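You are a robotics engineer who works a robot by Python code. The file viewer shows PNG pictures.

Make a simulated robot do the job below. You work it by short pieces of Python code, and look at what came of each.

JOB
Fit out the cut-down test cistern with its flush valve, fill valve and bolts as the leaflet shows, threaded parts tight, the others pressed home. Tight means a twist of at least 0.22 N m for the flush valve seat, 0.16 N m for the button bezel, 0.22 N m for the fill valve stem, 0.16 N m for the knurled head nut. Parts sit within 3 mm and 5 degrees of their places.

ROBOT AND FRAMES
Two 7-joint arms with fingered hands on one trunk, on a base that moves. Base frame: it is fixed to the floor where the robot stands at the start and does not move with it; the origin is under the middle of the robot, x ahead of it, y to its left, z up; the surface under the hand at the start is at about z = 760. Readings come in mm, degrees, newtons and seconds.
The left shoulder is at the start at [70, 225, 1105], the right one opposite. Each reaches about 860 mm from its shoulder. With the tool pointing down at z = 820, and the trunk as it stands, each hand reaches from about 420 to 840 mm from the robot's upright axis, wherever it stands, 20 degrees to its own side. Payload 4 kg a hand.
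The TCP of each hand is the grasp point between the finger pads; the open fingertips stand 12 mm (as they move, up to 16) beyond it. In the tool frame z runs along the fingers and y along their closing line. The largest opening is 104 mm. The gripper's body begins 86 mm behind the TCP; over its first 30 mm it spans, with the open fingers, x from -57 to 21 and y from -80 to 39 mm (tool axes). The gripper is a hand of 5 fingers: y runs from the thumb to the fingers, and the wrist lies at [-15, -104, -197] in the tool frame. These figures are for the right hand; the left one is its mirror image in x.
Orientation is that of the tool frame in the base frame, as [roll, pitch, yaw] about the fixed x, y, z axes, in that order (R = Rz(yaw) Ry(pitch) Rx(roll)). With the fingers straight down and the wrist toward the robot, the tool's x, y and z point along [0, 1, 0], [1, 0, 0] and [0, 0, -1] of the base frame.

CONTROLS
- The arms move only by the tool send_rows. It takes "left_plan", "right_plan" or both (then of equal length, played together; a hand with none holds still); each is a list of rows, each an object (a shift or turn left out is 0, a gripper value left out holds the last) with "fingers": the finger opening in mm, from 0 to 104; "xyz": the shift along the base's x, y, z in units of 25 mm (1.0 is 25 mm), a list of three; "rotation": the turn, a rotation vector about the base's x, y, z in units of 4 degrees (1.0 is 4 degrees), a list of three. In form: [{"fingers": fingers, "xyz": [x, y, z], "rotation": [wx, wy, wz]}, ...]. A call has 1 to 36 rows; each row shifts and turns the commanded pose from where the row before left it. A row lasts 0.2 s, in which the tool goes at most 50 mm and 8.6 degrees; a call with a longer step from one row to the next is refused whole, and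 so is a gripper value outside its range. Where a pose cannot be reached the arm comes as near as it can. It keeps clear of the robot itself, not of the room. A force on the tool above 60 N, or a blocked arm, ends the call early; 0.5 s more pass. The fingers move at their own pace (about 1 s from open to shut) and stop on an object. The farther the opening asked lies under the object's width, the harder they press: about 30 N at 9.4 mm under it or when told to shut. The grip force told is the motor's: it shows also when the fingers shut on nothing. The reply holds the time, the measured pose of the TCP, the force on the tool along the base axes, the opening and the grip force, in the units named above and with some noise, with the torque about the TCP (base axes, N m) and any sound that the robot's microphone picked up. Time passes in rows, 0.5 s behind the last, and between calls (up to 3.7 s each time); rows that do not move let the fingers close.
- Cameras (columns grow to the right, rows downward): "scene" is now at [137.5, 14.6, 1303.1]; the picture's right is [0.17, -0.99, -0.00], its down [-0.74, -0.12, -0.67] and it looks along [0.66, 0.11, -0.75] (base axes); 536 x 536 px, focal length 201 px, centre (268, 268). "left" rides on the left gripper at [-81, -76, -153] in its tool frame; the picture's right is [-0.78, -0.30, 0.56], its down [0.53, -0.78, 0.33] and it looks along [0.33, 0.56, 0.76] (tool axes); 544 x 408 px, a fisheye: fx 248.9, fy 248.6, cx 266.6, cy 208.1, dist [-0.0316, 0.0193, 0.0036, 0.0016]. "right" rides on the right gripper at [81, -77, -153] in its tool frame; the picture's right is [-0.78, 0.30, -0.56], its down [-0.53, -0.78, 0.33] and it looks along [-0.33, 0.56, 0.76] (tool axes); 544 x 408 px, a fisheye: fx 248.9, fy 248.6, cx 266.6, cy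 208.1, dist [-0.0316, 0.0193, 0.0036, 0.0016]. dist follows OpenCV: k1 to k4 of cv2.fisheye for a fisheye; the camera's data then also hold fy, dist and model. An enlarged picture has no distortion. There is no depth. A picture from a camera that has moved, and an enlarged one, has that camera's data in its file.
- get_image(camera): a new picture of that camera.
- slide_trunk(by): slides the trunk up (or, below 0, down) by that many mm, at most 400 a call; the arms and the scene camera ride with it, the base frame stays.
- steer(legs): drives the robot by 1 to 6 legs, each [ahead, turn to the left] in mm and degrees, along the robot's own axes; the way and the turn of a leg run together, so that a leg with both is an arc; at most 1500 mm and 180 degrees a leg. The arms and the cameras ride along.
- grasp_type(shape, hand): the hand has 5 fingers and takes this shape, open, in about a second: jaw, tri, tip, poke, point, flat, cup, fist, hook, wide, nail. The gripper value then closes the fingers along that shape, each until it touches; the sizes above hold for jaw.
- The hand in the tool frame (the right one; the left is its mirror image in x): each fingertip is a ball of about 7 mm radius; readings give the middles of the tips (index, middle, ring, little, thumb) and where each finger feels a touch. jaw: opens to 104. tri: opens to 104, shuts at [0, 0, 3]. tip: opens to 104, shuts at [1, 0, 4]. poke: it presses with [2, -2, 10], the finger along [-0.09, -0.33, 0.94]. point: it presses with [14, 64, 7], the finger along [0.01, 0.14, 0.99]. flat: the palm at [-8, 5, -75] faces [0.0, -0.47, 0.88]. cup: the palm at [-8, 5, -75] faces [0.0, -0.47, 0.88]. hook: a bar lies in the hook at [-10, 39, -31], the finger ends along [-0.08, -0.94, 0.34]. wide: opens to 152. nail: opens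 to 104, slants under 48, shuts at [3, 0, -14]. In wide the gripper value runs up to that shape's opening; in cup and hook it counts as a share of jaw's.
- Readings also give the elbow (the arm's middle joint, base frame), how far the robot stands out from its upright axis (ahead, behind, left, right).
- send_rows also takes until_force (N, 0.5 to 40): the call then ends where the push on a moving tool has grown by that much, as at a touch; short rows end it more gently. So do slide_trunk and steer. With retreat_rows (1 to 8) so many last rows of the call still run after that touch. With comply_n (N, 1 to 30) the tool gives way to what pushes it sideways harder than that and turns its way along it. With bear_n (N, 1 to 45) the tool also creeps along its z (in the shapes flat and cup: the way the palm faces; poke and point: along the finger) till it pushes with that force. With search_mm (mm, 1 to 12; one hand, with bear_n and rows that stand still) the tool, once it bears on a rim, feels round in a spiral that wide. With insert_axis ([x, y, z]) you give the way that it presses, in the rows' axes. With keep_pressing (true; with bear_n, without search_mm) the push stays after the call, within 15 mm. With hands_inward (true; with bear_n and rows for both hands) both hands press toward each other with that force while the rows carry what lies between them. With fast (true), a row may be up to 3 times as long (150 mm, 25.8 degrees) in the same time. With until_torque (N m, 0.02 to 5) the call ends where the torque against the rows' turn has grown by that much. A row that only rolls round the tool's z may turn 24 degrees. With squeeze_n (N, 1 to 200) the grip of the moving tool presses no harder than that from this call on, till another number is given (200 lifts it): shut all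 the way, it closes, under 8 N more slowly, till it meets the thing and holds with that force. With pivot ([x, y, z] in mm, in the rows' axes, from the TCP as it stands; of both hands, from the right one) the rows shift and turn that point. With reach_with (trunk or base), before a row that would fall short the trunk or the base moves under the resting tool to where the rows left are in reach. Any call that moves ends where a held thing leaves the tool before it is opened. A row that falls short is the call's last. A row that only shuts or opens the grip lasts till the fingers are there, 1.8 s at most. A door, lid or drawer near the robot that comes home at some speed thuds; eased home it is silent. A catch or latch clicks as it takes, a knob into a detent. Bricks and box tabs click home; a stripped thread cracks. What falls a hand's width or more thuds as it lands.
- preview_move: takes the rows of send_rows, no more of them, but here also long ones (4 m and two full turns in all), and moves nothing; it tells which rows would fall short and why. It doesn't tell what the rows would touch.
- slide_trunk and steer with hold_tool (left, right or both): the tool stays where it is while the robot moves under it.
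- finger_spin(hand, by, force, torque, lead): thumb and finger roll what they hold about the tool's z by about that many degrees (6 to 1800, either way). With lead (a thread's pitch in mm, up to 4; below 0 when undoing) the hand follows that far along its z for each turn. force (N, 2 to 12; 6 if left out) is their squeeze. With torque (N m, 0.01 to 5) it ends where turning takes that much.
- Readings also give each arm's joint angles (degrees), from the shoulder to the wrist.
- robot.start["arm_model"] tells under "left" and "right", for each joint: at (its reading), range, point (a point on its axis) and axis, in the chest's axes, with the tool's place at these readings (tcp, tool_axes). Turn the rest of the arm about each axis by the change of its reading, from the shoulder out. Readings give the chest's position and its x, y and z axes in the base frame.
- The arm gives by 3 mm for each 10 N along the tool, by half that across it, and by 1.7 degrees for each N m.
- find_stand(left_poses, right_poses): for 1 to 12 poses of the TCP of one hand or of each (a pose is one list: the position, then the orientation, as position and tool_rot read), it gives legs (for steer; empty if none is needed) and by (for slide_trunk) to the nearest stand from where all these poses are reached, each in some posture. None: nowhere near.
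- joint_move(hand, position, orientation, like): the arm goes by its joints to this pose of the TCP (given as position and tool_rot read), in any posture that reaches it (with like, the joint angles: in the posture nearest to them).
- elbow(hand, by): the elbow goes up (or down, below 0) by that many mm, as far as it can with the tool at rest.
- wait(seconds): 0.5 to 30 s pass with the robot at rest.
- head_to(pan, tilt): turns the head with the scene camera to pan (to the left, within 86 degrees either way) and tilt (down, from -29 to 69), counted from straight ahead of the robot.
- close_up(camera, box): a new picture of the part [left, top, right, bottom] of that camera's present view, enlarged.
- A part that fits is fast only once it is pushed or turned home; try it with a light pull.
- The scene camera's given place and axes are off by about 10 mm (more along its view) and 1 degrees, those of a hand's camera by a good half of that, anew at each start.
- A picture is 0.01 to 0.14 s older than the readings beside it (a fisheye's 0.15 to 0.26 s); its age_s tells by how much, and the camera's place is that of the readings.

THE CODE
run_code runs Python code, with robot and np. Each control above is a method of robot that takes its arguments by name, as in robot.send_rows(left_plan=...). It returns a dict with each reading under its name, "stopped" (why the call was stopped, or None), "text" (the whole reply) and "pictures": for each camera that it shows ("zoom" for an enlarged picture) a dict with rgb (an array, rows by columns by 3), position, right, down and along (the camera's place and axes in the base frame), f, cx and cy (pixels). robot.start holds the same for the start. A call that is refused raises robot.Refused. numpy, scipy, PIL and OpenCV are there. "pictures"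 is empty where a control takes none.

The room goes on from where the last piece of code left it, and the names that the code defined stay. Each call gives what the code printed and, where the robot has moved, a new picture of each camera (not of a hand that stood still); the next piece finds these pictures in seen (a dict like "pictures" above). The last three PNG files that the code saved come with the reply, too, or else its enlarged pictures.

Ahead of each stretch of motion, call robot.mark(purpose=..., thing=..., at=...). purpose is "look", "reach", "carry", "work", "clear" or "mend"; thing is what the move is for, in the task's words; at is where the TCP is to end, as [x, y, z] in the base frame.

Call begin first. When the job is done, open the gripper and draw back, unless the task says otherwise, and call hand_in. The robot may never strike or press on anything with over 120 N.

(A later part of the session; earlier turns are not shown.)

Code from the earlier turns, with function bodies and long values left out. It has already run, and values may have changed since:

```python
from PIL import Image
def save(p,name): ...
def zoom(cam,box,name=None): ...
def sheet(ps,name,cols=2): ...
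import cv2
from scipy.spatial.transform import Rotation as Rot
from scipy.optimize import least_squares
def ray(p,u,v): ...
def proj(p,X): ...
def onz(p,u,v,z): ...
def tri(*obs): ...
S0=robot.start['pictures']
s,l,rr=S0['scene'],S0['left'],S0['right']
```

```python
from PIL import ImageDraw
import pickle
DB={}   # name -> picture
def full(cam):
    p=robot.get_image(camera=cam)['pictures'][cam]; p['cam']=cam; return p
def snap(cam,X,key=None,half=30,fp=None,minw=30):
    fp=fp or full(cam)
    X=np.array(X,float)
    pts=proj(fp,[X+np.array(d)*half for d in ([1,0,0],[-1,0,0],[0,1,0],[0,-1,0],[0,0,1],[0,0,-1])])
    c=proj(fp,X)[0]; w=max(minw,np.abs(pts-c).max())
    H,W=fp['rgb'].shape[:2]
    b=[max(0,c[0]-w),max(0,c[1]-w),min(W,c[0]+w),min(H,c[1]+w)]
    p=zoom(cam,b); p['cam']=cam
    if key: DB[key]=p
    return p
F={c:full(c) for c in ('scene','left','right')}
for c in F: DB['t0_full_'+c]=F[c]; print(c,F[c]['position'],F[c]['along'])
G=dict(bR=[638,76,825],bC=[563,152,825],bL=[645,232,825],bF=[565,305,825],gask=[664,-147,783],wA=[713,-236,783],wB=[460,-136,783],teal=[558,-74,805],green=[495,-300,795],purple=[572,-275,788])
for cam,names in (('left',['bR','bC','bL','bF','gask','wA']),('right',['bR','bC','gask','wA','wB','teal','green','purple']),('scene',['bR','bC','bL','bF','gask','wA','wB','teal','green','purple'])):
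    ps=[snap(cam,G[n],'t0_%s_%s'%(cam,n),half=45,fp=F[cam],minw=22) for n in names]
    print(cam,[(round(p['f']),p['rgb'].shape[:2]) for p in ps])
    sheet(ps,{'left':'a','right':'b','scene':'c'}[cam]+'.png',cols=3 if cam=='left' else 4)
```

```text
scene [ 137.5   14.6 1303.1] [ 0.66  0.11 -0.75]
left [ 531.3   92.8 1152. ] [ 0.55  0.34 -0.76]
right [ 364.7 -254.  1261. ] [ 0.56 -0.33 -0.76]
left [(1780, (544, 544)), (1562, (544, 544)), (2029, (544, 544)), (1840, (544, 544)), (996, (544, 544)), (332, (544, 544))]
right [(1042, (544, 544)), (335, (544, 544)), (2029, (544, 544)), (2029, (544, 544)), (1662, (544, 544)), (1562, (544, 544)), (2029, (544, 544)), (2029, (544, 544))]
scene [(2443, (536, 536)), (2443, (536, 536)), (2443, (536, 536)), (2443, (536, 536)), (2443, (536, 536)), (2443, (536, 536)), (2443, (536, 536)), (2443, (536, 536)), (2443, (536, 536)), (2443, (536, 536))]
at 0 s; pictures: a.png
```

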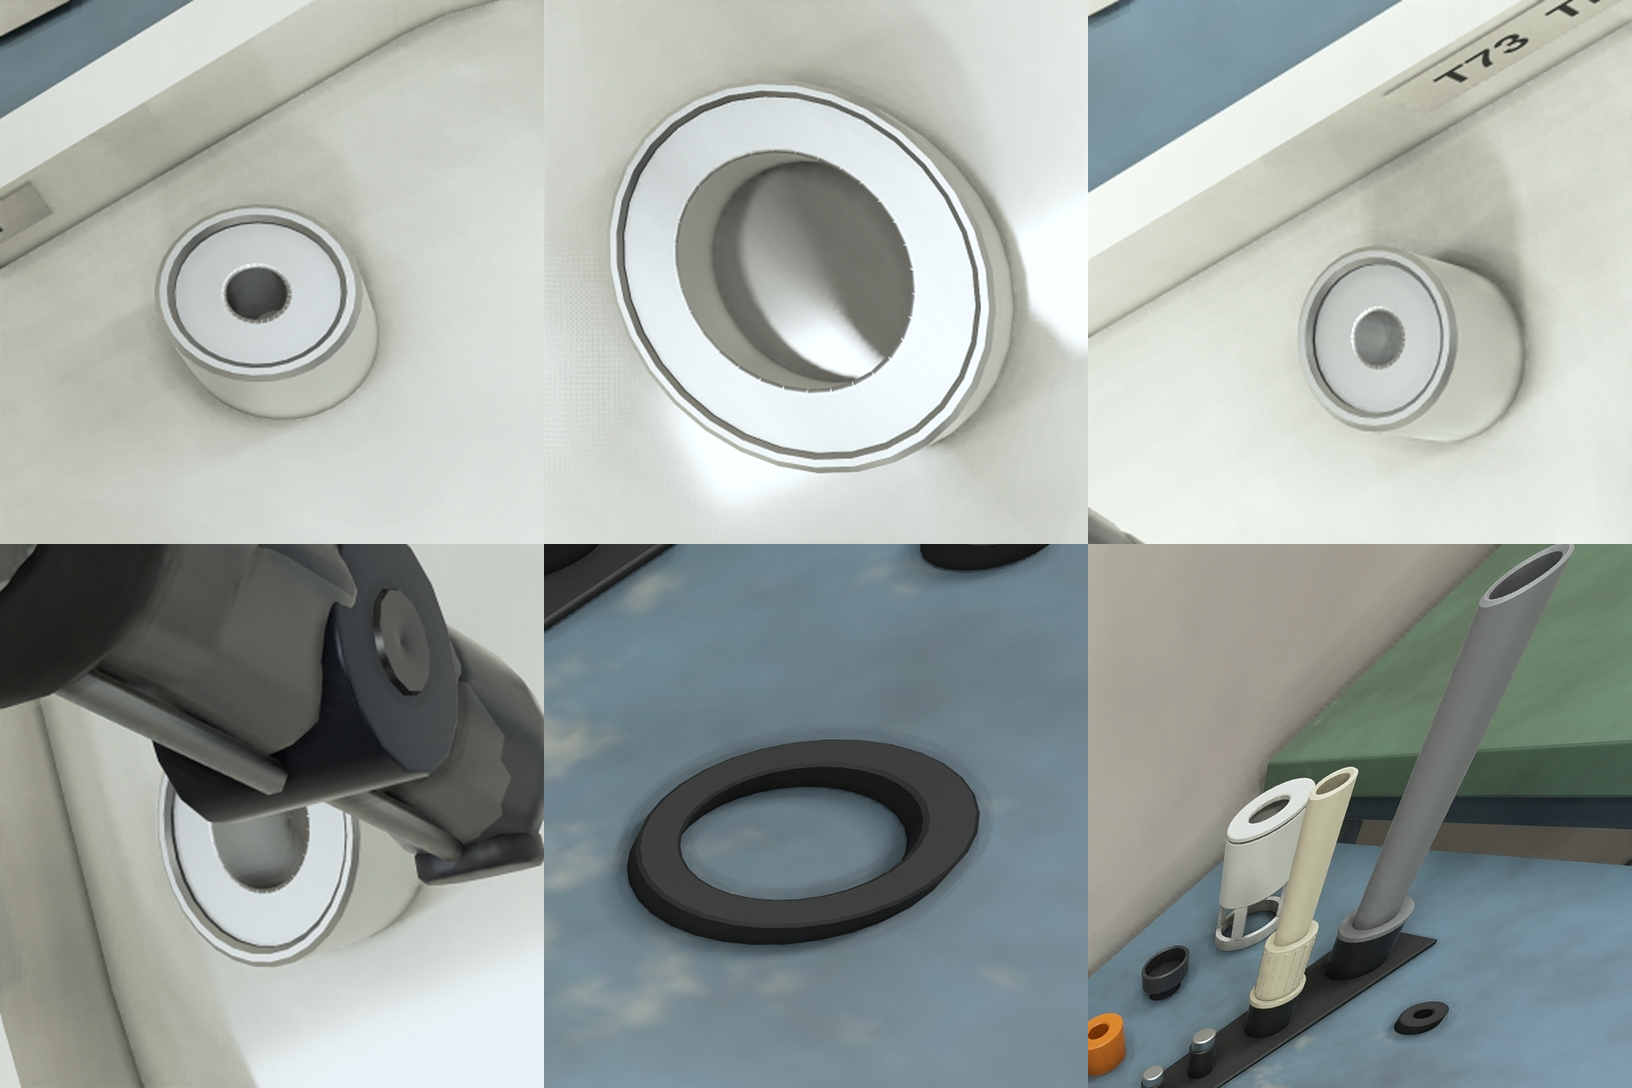

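View /workdir/runs/start0/b.png

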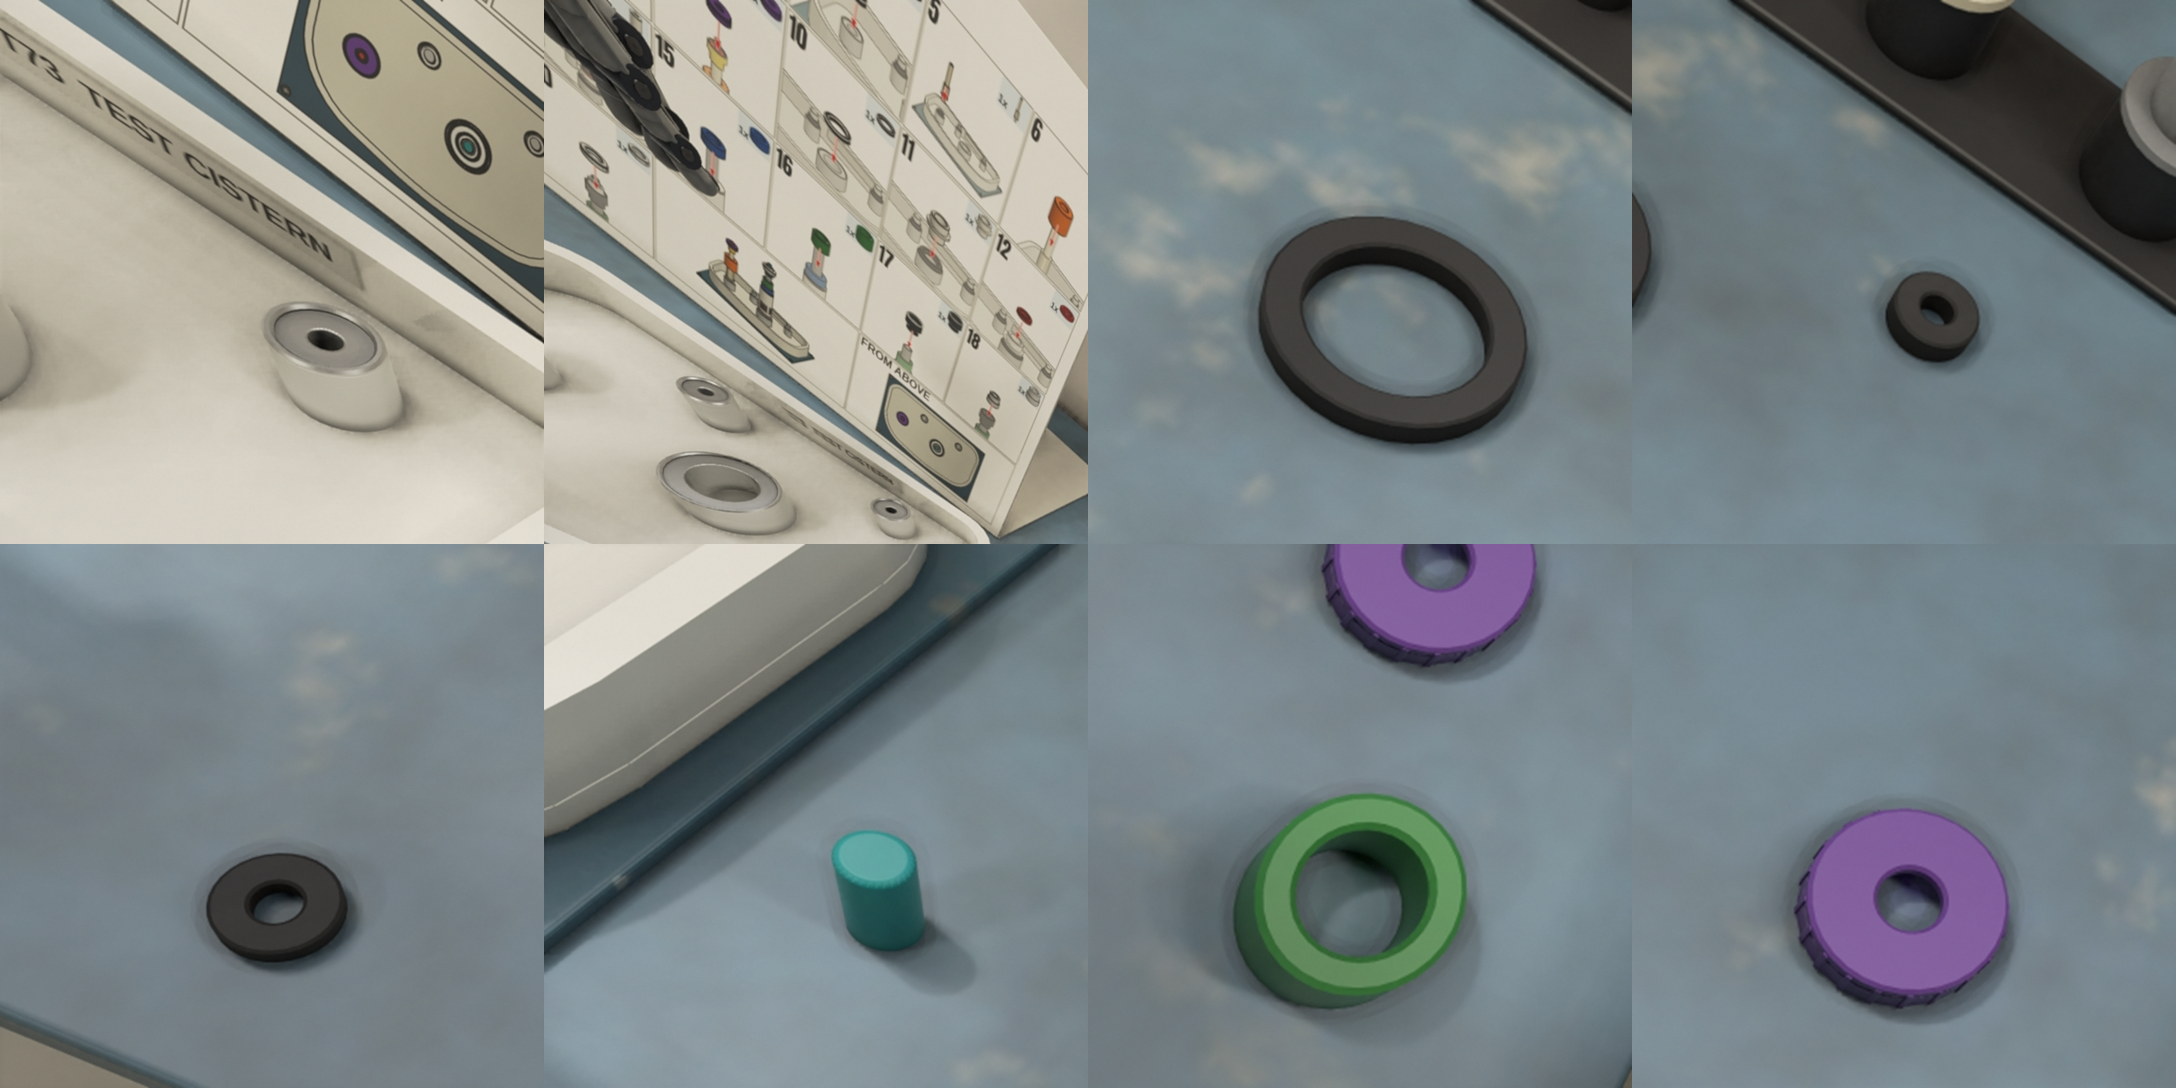

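View /workdir/runs/start0/c.png

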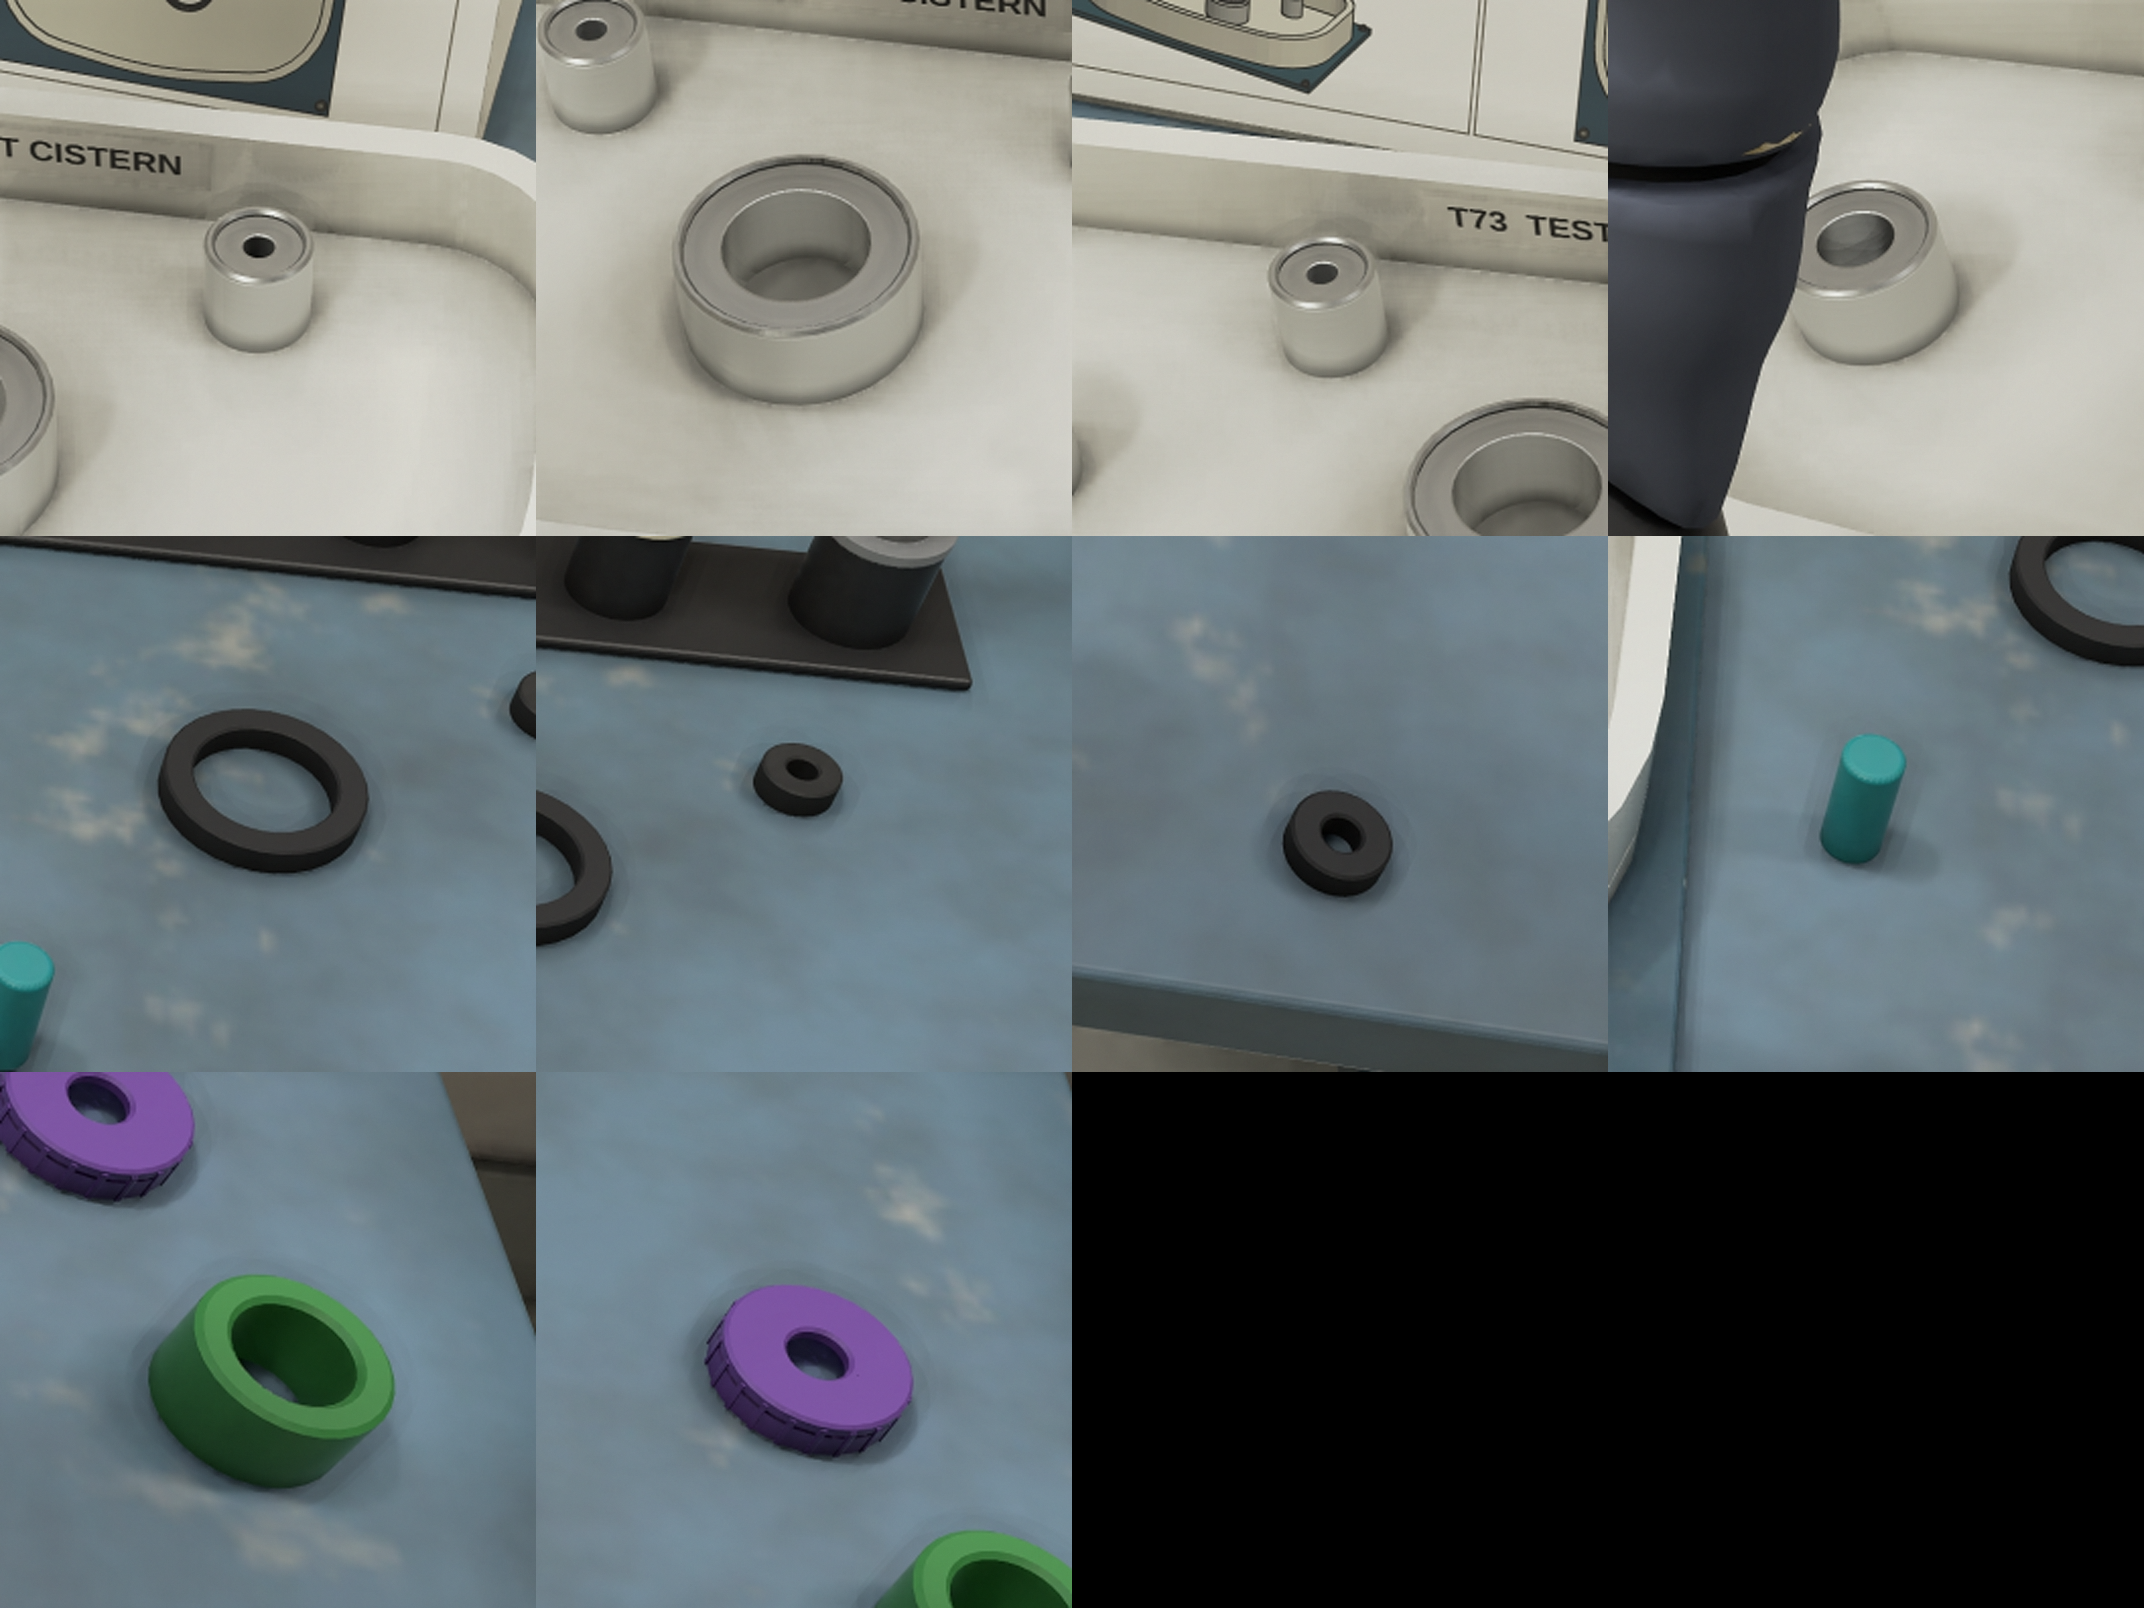

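```python
OBS=[]  # (name, picture key, u, v, sigma px)
def add(key,name,u,v,s=2.0): OBS.append((name,key,u,v,s))
add('t0_left_bR','bR',257,293);add('t0_left_bC','bC',251,270.5);add('t0_left_bL','bL',291,338);add('t0_left_gask','gask',256,287,4)
add('t0_left_wA','wA',335,470,1.5)
add('t0_right_bR','bR',324,339);add('t0_right_bC','bC',178,482.5,1.5);add('t0_right_bC','bL',160,391.5,1.5)
add('t0_right_gask','gask',306.5,321);add('t0_right_wA','wA',303,308.5);add('t0_right_wB','wB',276,358);add('t0_right_teal','teal',330,312);add('t0_right_green','green',275.5,349);add('t0_right_purple','purple',279,355)
for n,u,v in (('bR',259,246.5),('bC',260.5,244),('bL',250,273.5),('bF',247,238.5),('gask',263,242),('wA',266,233),('wB',269,297),('teal',265,222),('green',294,281),('purple',281,281)): add('t0_scene_'+n,n,u,v)
CAL={c:np.zeros(6) for c in ('scene','left','right')}
def cal(p,d=None):
    d=CAL[p['cam']] if d is None else d
    R=np.stack([p['right'],p['down'],p['along']],1).astype(float)
    U,_,Vt=np.linalg.svd(R);R=U@Vt
    q=dict(p);q['position']=np.array(p['position'])+R@d[:3]
    R2=R@Rot.from_rotvec(np.radians(d[3:])).as_matrix()
    q['right'],q['down'],q['along']=R2.T
    return q
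PRI={}  # name -> list of (axis, value, sigma)
SAMEZ=[('bR','bL',0.2),('bR','bF',1.0),('bR','bC',1.0),('wA','wB',0.2)]
P={k:np.array(v,float) for k,v in G.items()}
def bundle(verbose=True):
    names=sorted(set(o[0] for o in OBS))
    poses=sorted(set((o[1].split('_')[0],DB[o[1]]['cam']) for o in OBS))
    cams=['scene','left','right']
    def unpack(x):
        C={c:x[6*i:6*i+6] for i,c in enumerate(cams)}
        X={n:x[18+3*i:21+3*i] for i,n in enumerate(names)}
        o=18+3*len(names)
        E={k:x[o+6*i:o+6*i+6] for i,k in enumerate(poses)}
        return C,X,E
    def res(x,rep=False):
        C,X,E=unpack(x);r=[]
        for n,k,u,v,s in OBS:
            p=DB[k];e=(proj(cal(p,C[p['cam']]+E[(k.split('_')[0],p['cam'])]),X[n])[0]-[u,v])
            if rep and np.abs(e).max()>2*s: print('  big',n,k,e)
            r+=list(e/s)
        r+=list(C['scene']/[6,6,10,.7,.7,.7])+list(C['left']/[3.5,3.5,5,.4,.4,.4])+list(C['right']/[3.5,3.5,5,.4,.4,.4])
        for k in poses: r+=list(E[k]/([.4,.4,.4,.03,.03,.03] if k[1]=='scene' else [.4,.4,.4,.08,.08,.08]))
        for a,b,s in SAMEZ:
            if a in X and b in X: r.append((X[a][2]-X[b][2])/s)
        for n in names:
            r+=list((X[n]-P[n])/200)
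            for ax,v,s in PRI.get(n,[]): r.append((X[n][ax]-v)/s)
        return np.array(r)
    x0=np.concatenate([CAL[c] for c in cams]+[P[n] for n in names]+[np.zeros(6*len(poses))])
    so=least_squares(res,x0,loss='soft_l1',f_scale=2)
    C,X,E=unpack(so.x);sd=np.sqrt(np.diag(np.linalg.inv(so.jac.T@so.jac)))
    for c in cams: CAL[c]=C[c].copy()
    for n in names: P[n]=X[n].copy()
    res(so.x,True)
    print('cost',round(so.cost,1),'nobs',len(OBS))
    for i,c in enumerate(cams): print(c,C[c],'sd',sd[6*i:6*i+6])
    if verbose:
        for i,n in enumerate(names): print(n,X[n],'sd',sd[18+3*i:21+3*i])
bundle()
s=cal(F['scene']);rr=cal(F['right'])
for n,q in dict(footR=(338,381),footL=(128,372),footR2=(356,385)).items(): print(n,onz(s,*q,0))
for z in (150,250,350): print('base front',z,onz(s,265,402,z),onz(rr,93,340,z),onz(rr,40,274,z))
for n,q in dict(tabFR=(424,338),tabFL=(60,288),tabBR=(388,205),leafR=(291,243)).items(): print(n,onz(s,*q,772))
```

```text
cost 3.8 nobs 24
scene [ 4.67  2.03 -4.87 -0.95 -0.23 -0.08] sd [3.92 4.33 4.39 0.33 0.29 0.26]
left [ 0.9   0.01  3.56 -0.02 -0.06  0.16] sd [3.07 2.89 4.51 0.34 0.34 0.28]
right [-0.36 -1.57 -4.29  0.13  0.07  0.12] sd [3.18 3.14 3.77 0.3  0.28 0.27]
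bC [561.01 155.85 817.62] sd [4.25 4.35 6.88]
bF [564.95 314.4  817.19] sd [4.68 6.34 6.97]
bL [634.77 236.03 817.19] sd [5.06 5.38 6.91]
bR [636.61  78.27 817.19] sd [4.91 3.67 6.9 ]
gask [ 663.66 -149.19  779.67] sd [5.29 3.29 7.32]
green [ 478.09 -303.79  797.18] sd [3.76 4.22 7.43]
purple [ 557.96 -280.48  783.42] sd [4.38 4.07 7.55]
teal [558.34 -75.08 805.53] sd [4.15 3.   6.98]
wA [ 714.93 -239.19  778.88] sd [5.96 3.91 7.3 ]
wB [ 443.1  -139.68  778.86] sd [3.45 3.09 7.3 ]
footR [ 459.93 -342.3     0.  ]
footL [297.9  884.95   0.  ]
footR2 [ 456.49 -442.46    0.  ]
base front 150 [270.76  50.02 150.  ] [ 144.86 -231.56  150.  ] [261.52  94.83 150.  ]
base front 250 [258.88  46.49 250.  ] [ 164.47 -233.35  250.  ] [270.66  63.77 250.  ]
base front 350 [247.01  42.96 350.  ] [ 184.08 -235.13  350.  ] [279.8  32.7 350. ]
tabFR [ 411.44 -368.28  772.  ]
tabFL [389.17 738.37 772.  ]
tabBR [1076.44 -412.23  772.  ]
leafR [729.41  21.01 772.  ]
at 0 s; pictures: none, as the robot has not moved
```

```python
AM=robot.start['arm_model']
def Rtool(psi):
    c,s_=np.cos(np.radians(psi)),np.sin(np.radians(psi))
    return np.array([[-s_,c,0],[c,s_,0],[0,0,-1.]])
def fk(h,q):
    m=AM[h];R=np.eye(3);t=np.zeros(3);pts=[]
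    for a,pt,q0,qi in zip(m['axis'],m['point'],m['at'],q):
        pts.append(R@np.array(pt)+t)
        a=np.array(a)/np.linalg.norm(a);Ri=Rot.from_rotvec(a*np.radians(qi-q0)).as_matrix();ti=np.array(pt)-Ri@np.array(pt)
        t=R@ti+t;R=R@Ri
    return R@np.array(m['tcp'])+t,R@np.array(m['tool_axes']).T,pts
for h in ('left','right'):
    pts=np.array(AM[h]['point']);print(h,np.linalg.norm(pts[3]-pts[1]),np.linalg.norm(pts[5]-pts[3]))
    q=list(AM[h]['at']);q[3]=2;p_=fk(h,q)[2];print('max sh-wrist',np.linalg.norm(p_[5]-p_[1]))
    q[3]=144;p_=fk(h,q)[2];print('min sh-wrist',np.linalg.norm(p_[5]-p_[1]))
s=cal(F['scene']);l=cal(F['left']);rr=cal(F['right'])
for n,a,b,c in [('greytop',(385.7,194.4),None,(253,98.6)),('stemtop',(360.2,198.1),(445,6),(225.5,82.5)),('orange',(320.5,211.5),(377,70),(185.5,77.5)),('bolt1',(318.8,225.5),(409,97),(163,95.5)),('bolt2',(331.7,227),(428,85),(177,106.5)),('ring4',(313,208),(351,72),(189,71)),('cup',(342.7,212),(402,47),None),('cage',(370.7,200),(424,5),None),('yellow',(110,261.7),(177,394),None),('blue',(135,273.6),(212,399),None),('red',(125.5,238.4),(162,342),None),('white',(148,241.6),(183,346),None)]:
    obs=[(p,*q) for p,q in ((s,a),(l,b),(rr,c)) if q]
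    print(n,tri(*obs))
for n,q,z in [('bezel',(141,220),782),('chrome',(154,205),800)]: print(n,onz(s,*q,z))
print('diaph',onz(l,214,326,778))
```

```text
left 330.61346010106723 310.68089738508223
max sh-wrist 640.643864898047
min sh-wrist 236.61716117027973
right 330.60474890721093 310.6050385940318
max sh-wrist 640.5596221802122
min sh-wrist 236.58604615366306
greytop (array([ 799.16, -266.81,  963.15]), [2.1, 2.1])
stemtop (array([ 804.78, -197.  ,  943.41]), [3.5, 3.6, 4.7])
orange (array([896.86, -84.3 , 818.49]), [1.1, 0.6, 1.6])
bolt1 (array([797.22, -79.85, 816.83]), [2.3, 0.9, 1.6])
bolt2 (array([ 795.81, -128.16,  815.76]), [2.2, 0.3, 2.5])
ring4 (array([981.1 , -58.5 , 779.52]), [1.8, 1.3, 0.6])
cup (array([ 929.26, -181.87,  804.86]), [0.6, 0.6])
cage (array([ 933.2 , -275.09,  869.01]), [0.7, 0.7])
yellow (array([498.44, 619.85, 802.21]), [0.0, 0.0])
blue (array([477.55, 523.28, 783.41]), [0.2, 0.2])
red (array([640.56, 674.63, 776.59]), [0.5, 0.5])
white (array([605.56, 538.92, 811.11]), [0.0, 0.0])
bezel [757.03 677.9  782.  ]
chrome [850.   662.05 800.  ]
diaph [632.27 462.71 778.  ]
at 0 s; pictures: none, as the robot has not moved
```

```python
def rodr(a,t):
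    K=np.array([[0,-a[2],a[1]],[a[2],0,-a[0]],[-a[1],a[0],0]]);return np.eye(3)+np.sin(t)*K+(1-np.cos(t))*K@K
_AM={h:(np.array(AM[h]['axis'])/np.linalg.norm(AM[h]['axis'],axis=1)[:,None],np.array(AM[h]['point']),np.array(AM[h]['at']),np.array(AM[h]['tcp']),np.array(AM[h]['tool_axes']).T,np.array(AM[h]['range'])) for h in AM if h in('left','right')}
def fk(h,q):
    A,PT,Q0,T,RT,_=_AM[h];R=np.eye(3);t=np.zeros(3);pts=[];axs=[]
    for i in range(7):
        pts.append(R@PT[i]+t);axs.append(R@A[i])
        Ri=rodr(A[i],np.radians(q[i]-Q0[i]));t=R@(PT[i]-Ri@PT[i])+t;R=R@Ri
    return R@T+t,R@RT,np.array(pts),np.array(axs)
def ik(h,X,R,q0,it=150):
    q=np.array(q0,float);rg=_AM[h][5];mid=rg.mean(1);hw=(rg[:,1]-rg[:,0])/2
    for k in range(it):
        p,Rc,pts,ax=fk(h,q)
        e=np.r_[(X-p)/200,Rot.from_matrix(R@Rc.T).as_rotvec()]
        J=np.vstack([np.cross(ax,p-pts).T/200,ax.T])
        Ji=J.T@np.linalg.inv(J@J.T+1e-3*np.eye(6))
        g=-0.25*((q-mid)/hw)**5*(k<it-15)
        dq=Ji@e+(np.eye(7)-Ji@J)@g
        dq*=min(1,0.25/max(1e-9,np.abs(dq).max()))
        q=np.clip(q+np.degrees(dq),rg[:,0],rg[:,1])
    p,Rc,pts,ax=fk(h,q)
    return q,np.linalg.norm(X-p)+200*np.linalg.norm(Rot.from_matrix(R@Rc.T).as_rotvec()),pts
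def chk(h,X,psi,base,dz,q0=(30,40,0,90,30,-70,20)):
    off=np.array([base[0],base[1],1105+dz])
    q,e,pts=ik(h,np.array(X)-off,Rtool(psi),q0)
    return 'err %.0f q %s elbow %s'%(e,np.round(q).astype(int),np.round(pts[3]+off).astype(int))
B=(190,160)
for n,h,X,psi,dz in [('wB','right',(443,-140,775),0,200),('wB','right',(443,-140,775),40,200),('wA','right',(715,-239,775),0,0),('bR','right',(637,78,825),20,0),('bL','right',(635,236,825),35,0),('ring4','right',(981,-58,775),0,-60),('bF','right',(565,314,825),45,0),('bFtop','right',(565,314,990),45,0),('bFtop','right',(565,314,990),45,150),
  ('bC','right',(561,156,825),35,0),('bC','right',(561,156,825),35,150),('bCtop','right',(561,156,1080),35,200),('green','right',(478,-304,790),0,200),('purple','right',(558,-280,780),0,150),('teal','right',(558,-75,795),20,200),('cage','right',(933,-275,850),-15,0),
  ('yellow','left',(498,620,795),0,150),('blue','left',(477,523,780),-20,200),('bFtop','left',(565,314,990),-30,150),('bC','left',(561,156,835),-40,150),('bCtop','left',(561,156,1080),-40,200),('chrome','left',(850,662,790),25,0)]:
    print(n,h,psi,dz,chk(h,X,psi,B,dz))
```

```text
wB right 0 200 err 0 q [-47  19   6 120  13 -37   8] elbow [  47 -175 1077]
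wB right 40 200 err 0 q [-43  31   8 114  59 -44 -50] elbow [  84 -239 1086]
wA right 0 0 err 0 q [ 17  66 -24 105  50 -58  28] elbow [ 319 -362  973]
bR right 20 0 err 0 q [ 66  43 -81 129  38 -78  66] elbow [ 492 -278 1004]
bL right 35 0 err 0 q [ 72  18 -87 113  40 -76  63] elbow [ 564 -146 1006]
ring4 right 0 -60 err 0 q [ 72  14 -49  36  41 -59  16] elbow [ 572 -131  957]
bF right 45 0 err 0 q [ 73   5 -92 112  40 -77  65] elbow [ 576  -72 1009]
bFtop right 45 0 err 0 q [106   5 -88 112  72 -71  69] elbow [ 577  -72 1199]
bFtop right 45 150 err 0 q [ 77   4 -92 113  43 -76  67] elbow [ 582  -71 1180]
bC right 35 0 err 0 q [ 69  32 -89 135  36 -81  68] elbow [ 531 -223 1001]
bC right 35 150 err 0 q [ 16  25 -59 120   8 -72  32] elbow [ 352 -191  964]
bCtop right 35 200 err 0 q [ 85  31 -92 137  48 -79  75] elbow [ 551 -220 1279]
green right 0 200 err 0 q [-28  11  40 105  48 -59 -41] elbow [ 123 -138 1013]
purple right 0 150 err 0 q [-23  23  27 108  41 -59 -19] elbow [ 158 -200  971]
teal right 20 200 err 0 q [-14  47 -28 115  16 -43  26] elbow [ 222 -299 1075]
cage right -15 0 err 0 q [ 65  33 -34  46  37 -65  14] elbow [ 522 -236 1000]
yellow left 0 150 err 0 q [-27  14  40 113  46 -66 -32] elbow [127 477 967]
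blue left -20 200 err 0 q [-34  13  26 111  51 -57 -48] elbow [  97  466 1029]
bFtop left -30 150 err 8 q [ 49  64 -64 144  44 -71  49] elbow [ 388  673 1156]
bC left -40 150 err 0 q [ 20  26 -62 120  13 -72  30] elbow [373 516 973]
bCtop left -40 200 err 0 q [ 83  31 -90 136  49 -77  68] elbow [ 550  539 1270]
chrome left 25 0 err 0 q [ 46  46 -28  65  36 -65  27] elbow [441 616 952]
at 0 s; pictures: none, as the robot has not moved
```

```python
ST=dict(robot.start)
LOG=[]
def upd(r):
    for k,v in r.items():
        if k!='pictures': ST[k]=v
    LOG.append({k:v for k,v in r.items() if k!='pictures'})
    return r
def pos(h): return np.array(ST[h+'_position'],float)
def rot(h): return Rot.from_euler('xyz',ST[h+'_tool_rot'],degrees=True).as_matrix()
def psi_of(h):
    y=rot(h)[:,1];return np.degrees(np.arctan2(y[1],y[0]))
def show(h,r=None):
    print(h,'t',ST['time'],'pos',pos(h),'rot',ST[h+'_tool_rot'],'F',ST[h+'_contact_force'],'T',ST[h+'_torque'],'open',ST[h+'_opening'],'grip',ST[h+'_finger_force'],'| stop:',ST['stopped'])
def extra(r):
    known=set(robot.start.keys())
    for ln in r['text'].split('\n'):
        if ln.split(':')[0] not in known: print('   >',ln)
def path(p0,pts,rad=60):
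    W=[np.array(p0,float)]+[np.array(p,float) for p in pts];out=[W[0]]
    for i in range(1,len(W)-1):
        a,b,c=W[i-1],W[i],W[i+1];la,lc=np.linalg.norm(b-a),np.linalg.norm(c-b)
        r=rad[i-1] if isinstance(rad,(list,tuple)) else rad
        ra=min(r,la*(1.0 if i==1 else .5));rc=min(r,lc*(1.0 if i==len(W)-2 else .5))
        s0=b+(a-b)*ra/max(la,1e-6);s1=b+(c-b)*rc/max(lc,1e-6)
        for t in np.linspace(0,1,15): out.append((1-t)**2*s0+2*t*(1-t)*b+t*t*s1)
    out.append(W[-1]);out=np.array(out)
    L=np.r_[0,np.cumsum(np.linalg.norm(np.diff(out,axis=0),axis=1))]
    return out,L
def prof(n,ramp=3):
    w=np.array([min(1,(i+.7)/ramp,(n-i-.3)/ramp) for i in range(n)]);return np.r_[0,np.cumsum(w)/w.sum()]
def plan(h,pts,psi=None,fingers=None,v=42,rad=60,R1=None,rwin=(0,1),n=None,fat=0,p0=None,R0=None):
    p0=pos(h) if p0 is None else p0;R0=rot(h) if R0 is None else R0
    if R1 is None: R1=Rtool(psi) if psi is not None else R0
    rv=Rot.from_matrix(R1@R0.T).as_rotvec(degrees=True)
    out,L=path(p0,pts,rad)
    for m in ([n] if n else range(1,80)):
        u=prof(m);ur=np.clip((u-rwin[0])/(rwin[1]-rwin[0]),0,1)
        if n or (np.diff(u).max()*L[-1]<=v and np.diff(ur).max()*np.linalg.norm(rv)<=7.5): break
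    X=np.stack([np.interp(u*L[-1],L,out[:,k]) for k in range(3)],1)
    rows=[]
    for i in range(m):
        row={'xyz':[float(x) for x in (X[i+1]-X[i])/25],'rotation':[float(x) for x in rv*(ur[i+1]-ur[i])/4]}
        if fingers is not None and u[i+1]>=fat: row['fingers']=float(fingers)
        rows.append(row)
    return rows
def send(h,rows,quiet=False,**kw):
    r=upd(robot.send_rows(**{h+'_plan':rows},**kw))
    if not quiet: show(h);extra(r)
    return r
def prev(h,rows):
    r=robot.preview_move(**{h+'_plan':rows});print('preview:',r['text'][:600]);return r
r=robot.get_image(camera='left');print(r.keys(),r['text'])
rows=plan('left',[(400,440,1000)],psi=10);print(len(rows));prev('left',rows)
```

```text
dict_keys(['stopped', 'text', 'taken', 'pictures']) taken
11
preview: every row is in reach
left fingertips at the last pose, as now bent (base frame): [[457.0, 445.0, 997.0], [455.0, 461.0, 996.0], [453.0, 478.0, 1000.0], [447.0, 493.0, 1019.0], [340.0, 430.0, 998.0]]
at 0 s; pictures: scene
```

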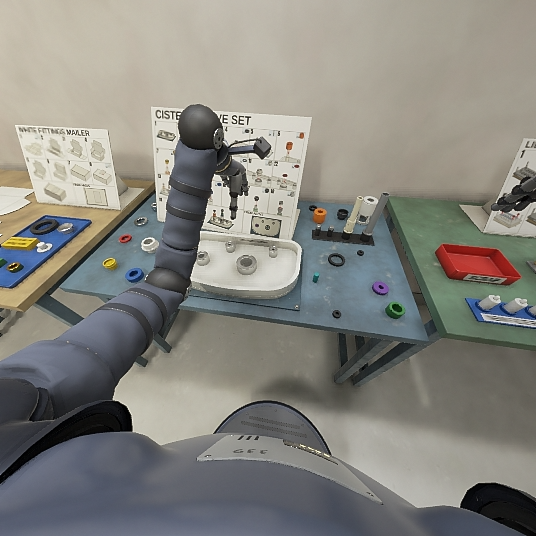

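```python
robot.mark(purpose='clear',thing='left arm away from the leaflet and the cistern',at=[400,440,1000])
r=send('left',rows);print(r['text']);print(r['pictures'].keys())
F={c:full(c) for c in ('scene','left','right')}
sheet([zoom('scene',b) for b in ([150,120,210,180],[150,165,215,230],[195,120,255,180],[195,170,260,235])],'a.png')
```

```text
left t 2.7 pos [398.2 440.3 996.8] rot [179.8, 0.1, 99.9] F [-0.3, 0.7, 0.3] T [0.03, -0.01, 0.01] open 103.9 grip 0.1 | stop: None
   > left joints allow a turn about the tool's z of: [110.0, -160.0]
time: 2.7
left_position: [398.2, 440.3, 996.8]
left_tool_rot: [179.8, 0.1, 99.9]
left_contact_force: [-0.3, 0.7, 0.3]
left_torque: [0.03, -0.01, 0.01]
left_opening: 103.9
left_finger_force: 0.1
left_shape: jaw
left_fingertips: [[-5.7, 58.2, 3.4], [11.0, 58.7, 4.0], [27.9, 60.5, -0.6], [43.2, 57.3, -19.9], [-0.2, -59.4, 2.5]]
left_joint angles: [1.7, 65.7, 36.2, 127.4, 67.6, -102.9, 28.3]
left_elbow: [89.8, 531.6, 981.3]
right_position: [441.2, -335.2, 1108.0]
right_tool_rot: [-180.0, -0.2, 90.0]
right_contact_force: [-0.9, -0.7, 0.2]
right_torque: [0.0, 0.04, 0.01]
right_opening: 103.8
right_finger_force: 0.2
right_shape: jaw
right_fingertips: [[6.2, 58.2, 2.6], [-11.6, 58.8, 3.7], [-28.0, 59.1, -0.4], [-42.9, 56.4, -19.3], [-0.1, -59.2, 2.3]]
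right_joint angles: [4.2, 117.6, 20.0, 119.4, 103.7, -65.7, 38.9]
right_elbow: [74.8, -515.0, 1261.1]
left joints allow a turn about the tool's z of: [110.0, -160.0]
trunk travel left (down, up): [-600.0, 340.0]
robot x, y, heading: [-2.3, 0.7, 0.4]
stands out: [518.0, 270.0, 605.0, 595.0]
chest position: [-0.9, 0.9, 1103.7]
chest axes: [[1.0, 0.0, 0.0001], [0.0, 1.0, 0.0], [-0.0001, 0.0, 1.0]]
head pan, tilt: [9.5, 48.3]
dict_keys([])
at 3 s; pictures: scene, left, a.png
```

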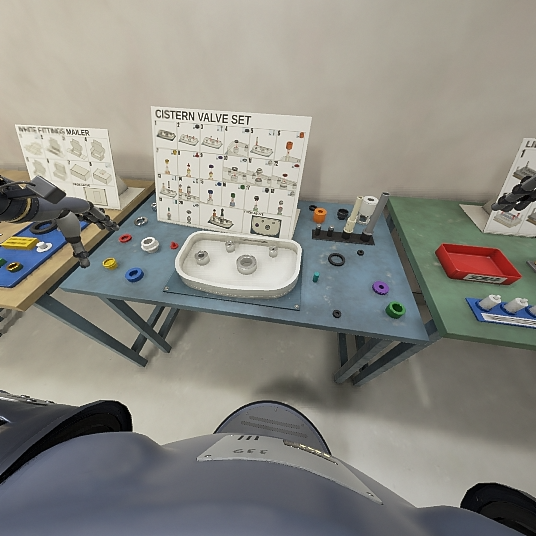

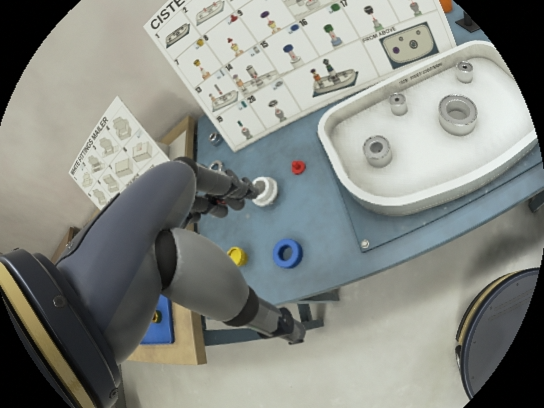

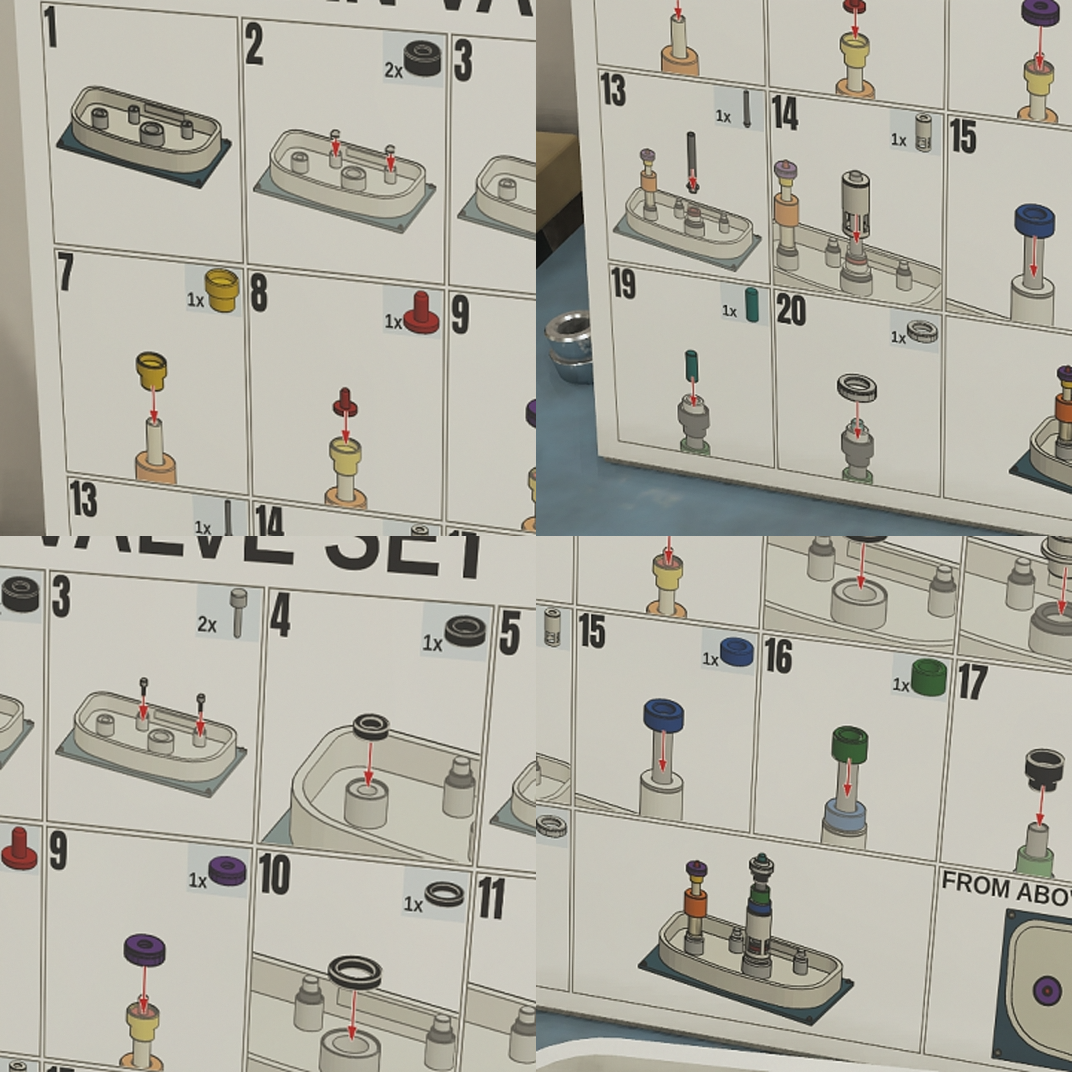

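```python
def mark_tile(p,pts=None,lab=None,size=None):
    im=Image.fromarray(np.asarray(p['rgb']).astype('uint8')).copy();d=ImageDraw.Draw(im)
    if pts is not None:
        for u,v in proj(cal(p),np.array(pts)):
            d.line([u-7,v,u+7,v],fill=(255,0,255));d.line([u,v-7,u,v+7],fill=(255,0,255))
    if lab: d.text((4,4),lab,fill=(255,255,0))
    return im
def crop(p,X,w=272):
    u,v=proj(cal(p),X)[0];H,W=p['rgb'].shape[:2]
    u0=int(np.clip(u-w/2,0,max(0,W-w)));v0=int(np.clip(v-w/2,0,max(0,H-w)))
    q=dict(p);q['rgb']=p['rgb'][v0:v0+w,u0:u0+w];q['cx']=p['cx']-u0;q['cy']=p['cy']-v0
    return q
def tiles(tag,cam,names,fname,w=272,half=45,minw=None,cols=4):
    fp=cal(full(cam));ims=[]
    for n in names:
        p=snap(cam,P[n],half=half,fp=fp,minw=minw or (32 if cam=='scene' else 40));q=crop(p,P[n],w);DB['%s_%s_%s'%(tag,cam,n)]=q
        ims.append(mark_tile(q,[P[n]],n));print(n,proj(cal(q),P[n])[0].round(1),'f',round(q['f']),end='; ')
    print();sheet(ims,fname,cols)
P.update({k:np.array(v,float) for k,v in dict(yellow=(498,620,802),blue=(477,523,786),red=(640,675,777),white=(605,539,811),bezel=(757,678,782),chrome=(850,662,800),diaph=(630,463,795),greytop=(799,-267,963),stemtop=(805,-197,943),orange=(897,-84,818),bolt1=(797,-80,817),bolt2=(796,-128,816),ring4=(981,-58,779),cup=(929,-182,805),cage=(933,-275,869)).items()})
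tiles('t1','left',['bF','bL','bC','bR','yellow','blue','diaph','chrome'],'a.png')
tiles('t1','scene',['yellow','blue','diaph','chrome','white','red','bezel','bF'],'b.png')
```

```text
bF [136.9 136.2] f 1166; bL [136.9 136.7] f 896; bC [136.5 136.7] f 582; bR [136.  149.3] f 336; yellow [136.9 136.1] f 1562; blue [136.6 136.2] f 1586; diaph [136.7 136.4] f 1555; chrome [137.  136.9] f 1405; 
yellow [136.8 137. ] f 1680; blue [136.7 136.2] f 1680; diaph [136.6 136.8] f 1680; chrome [136.5 136.7] f 1680; white [136.4 136.1] f 1680; red [136.6 136.4] f 1680; bezel [136.  136.7] f 1680; bF [136.6 137. ] f 1680;
at 3 s; pictures: a.png, b.png
```

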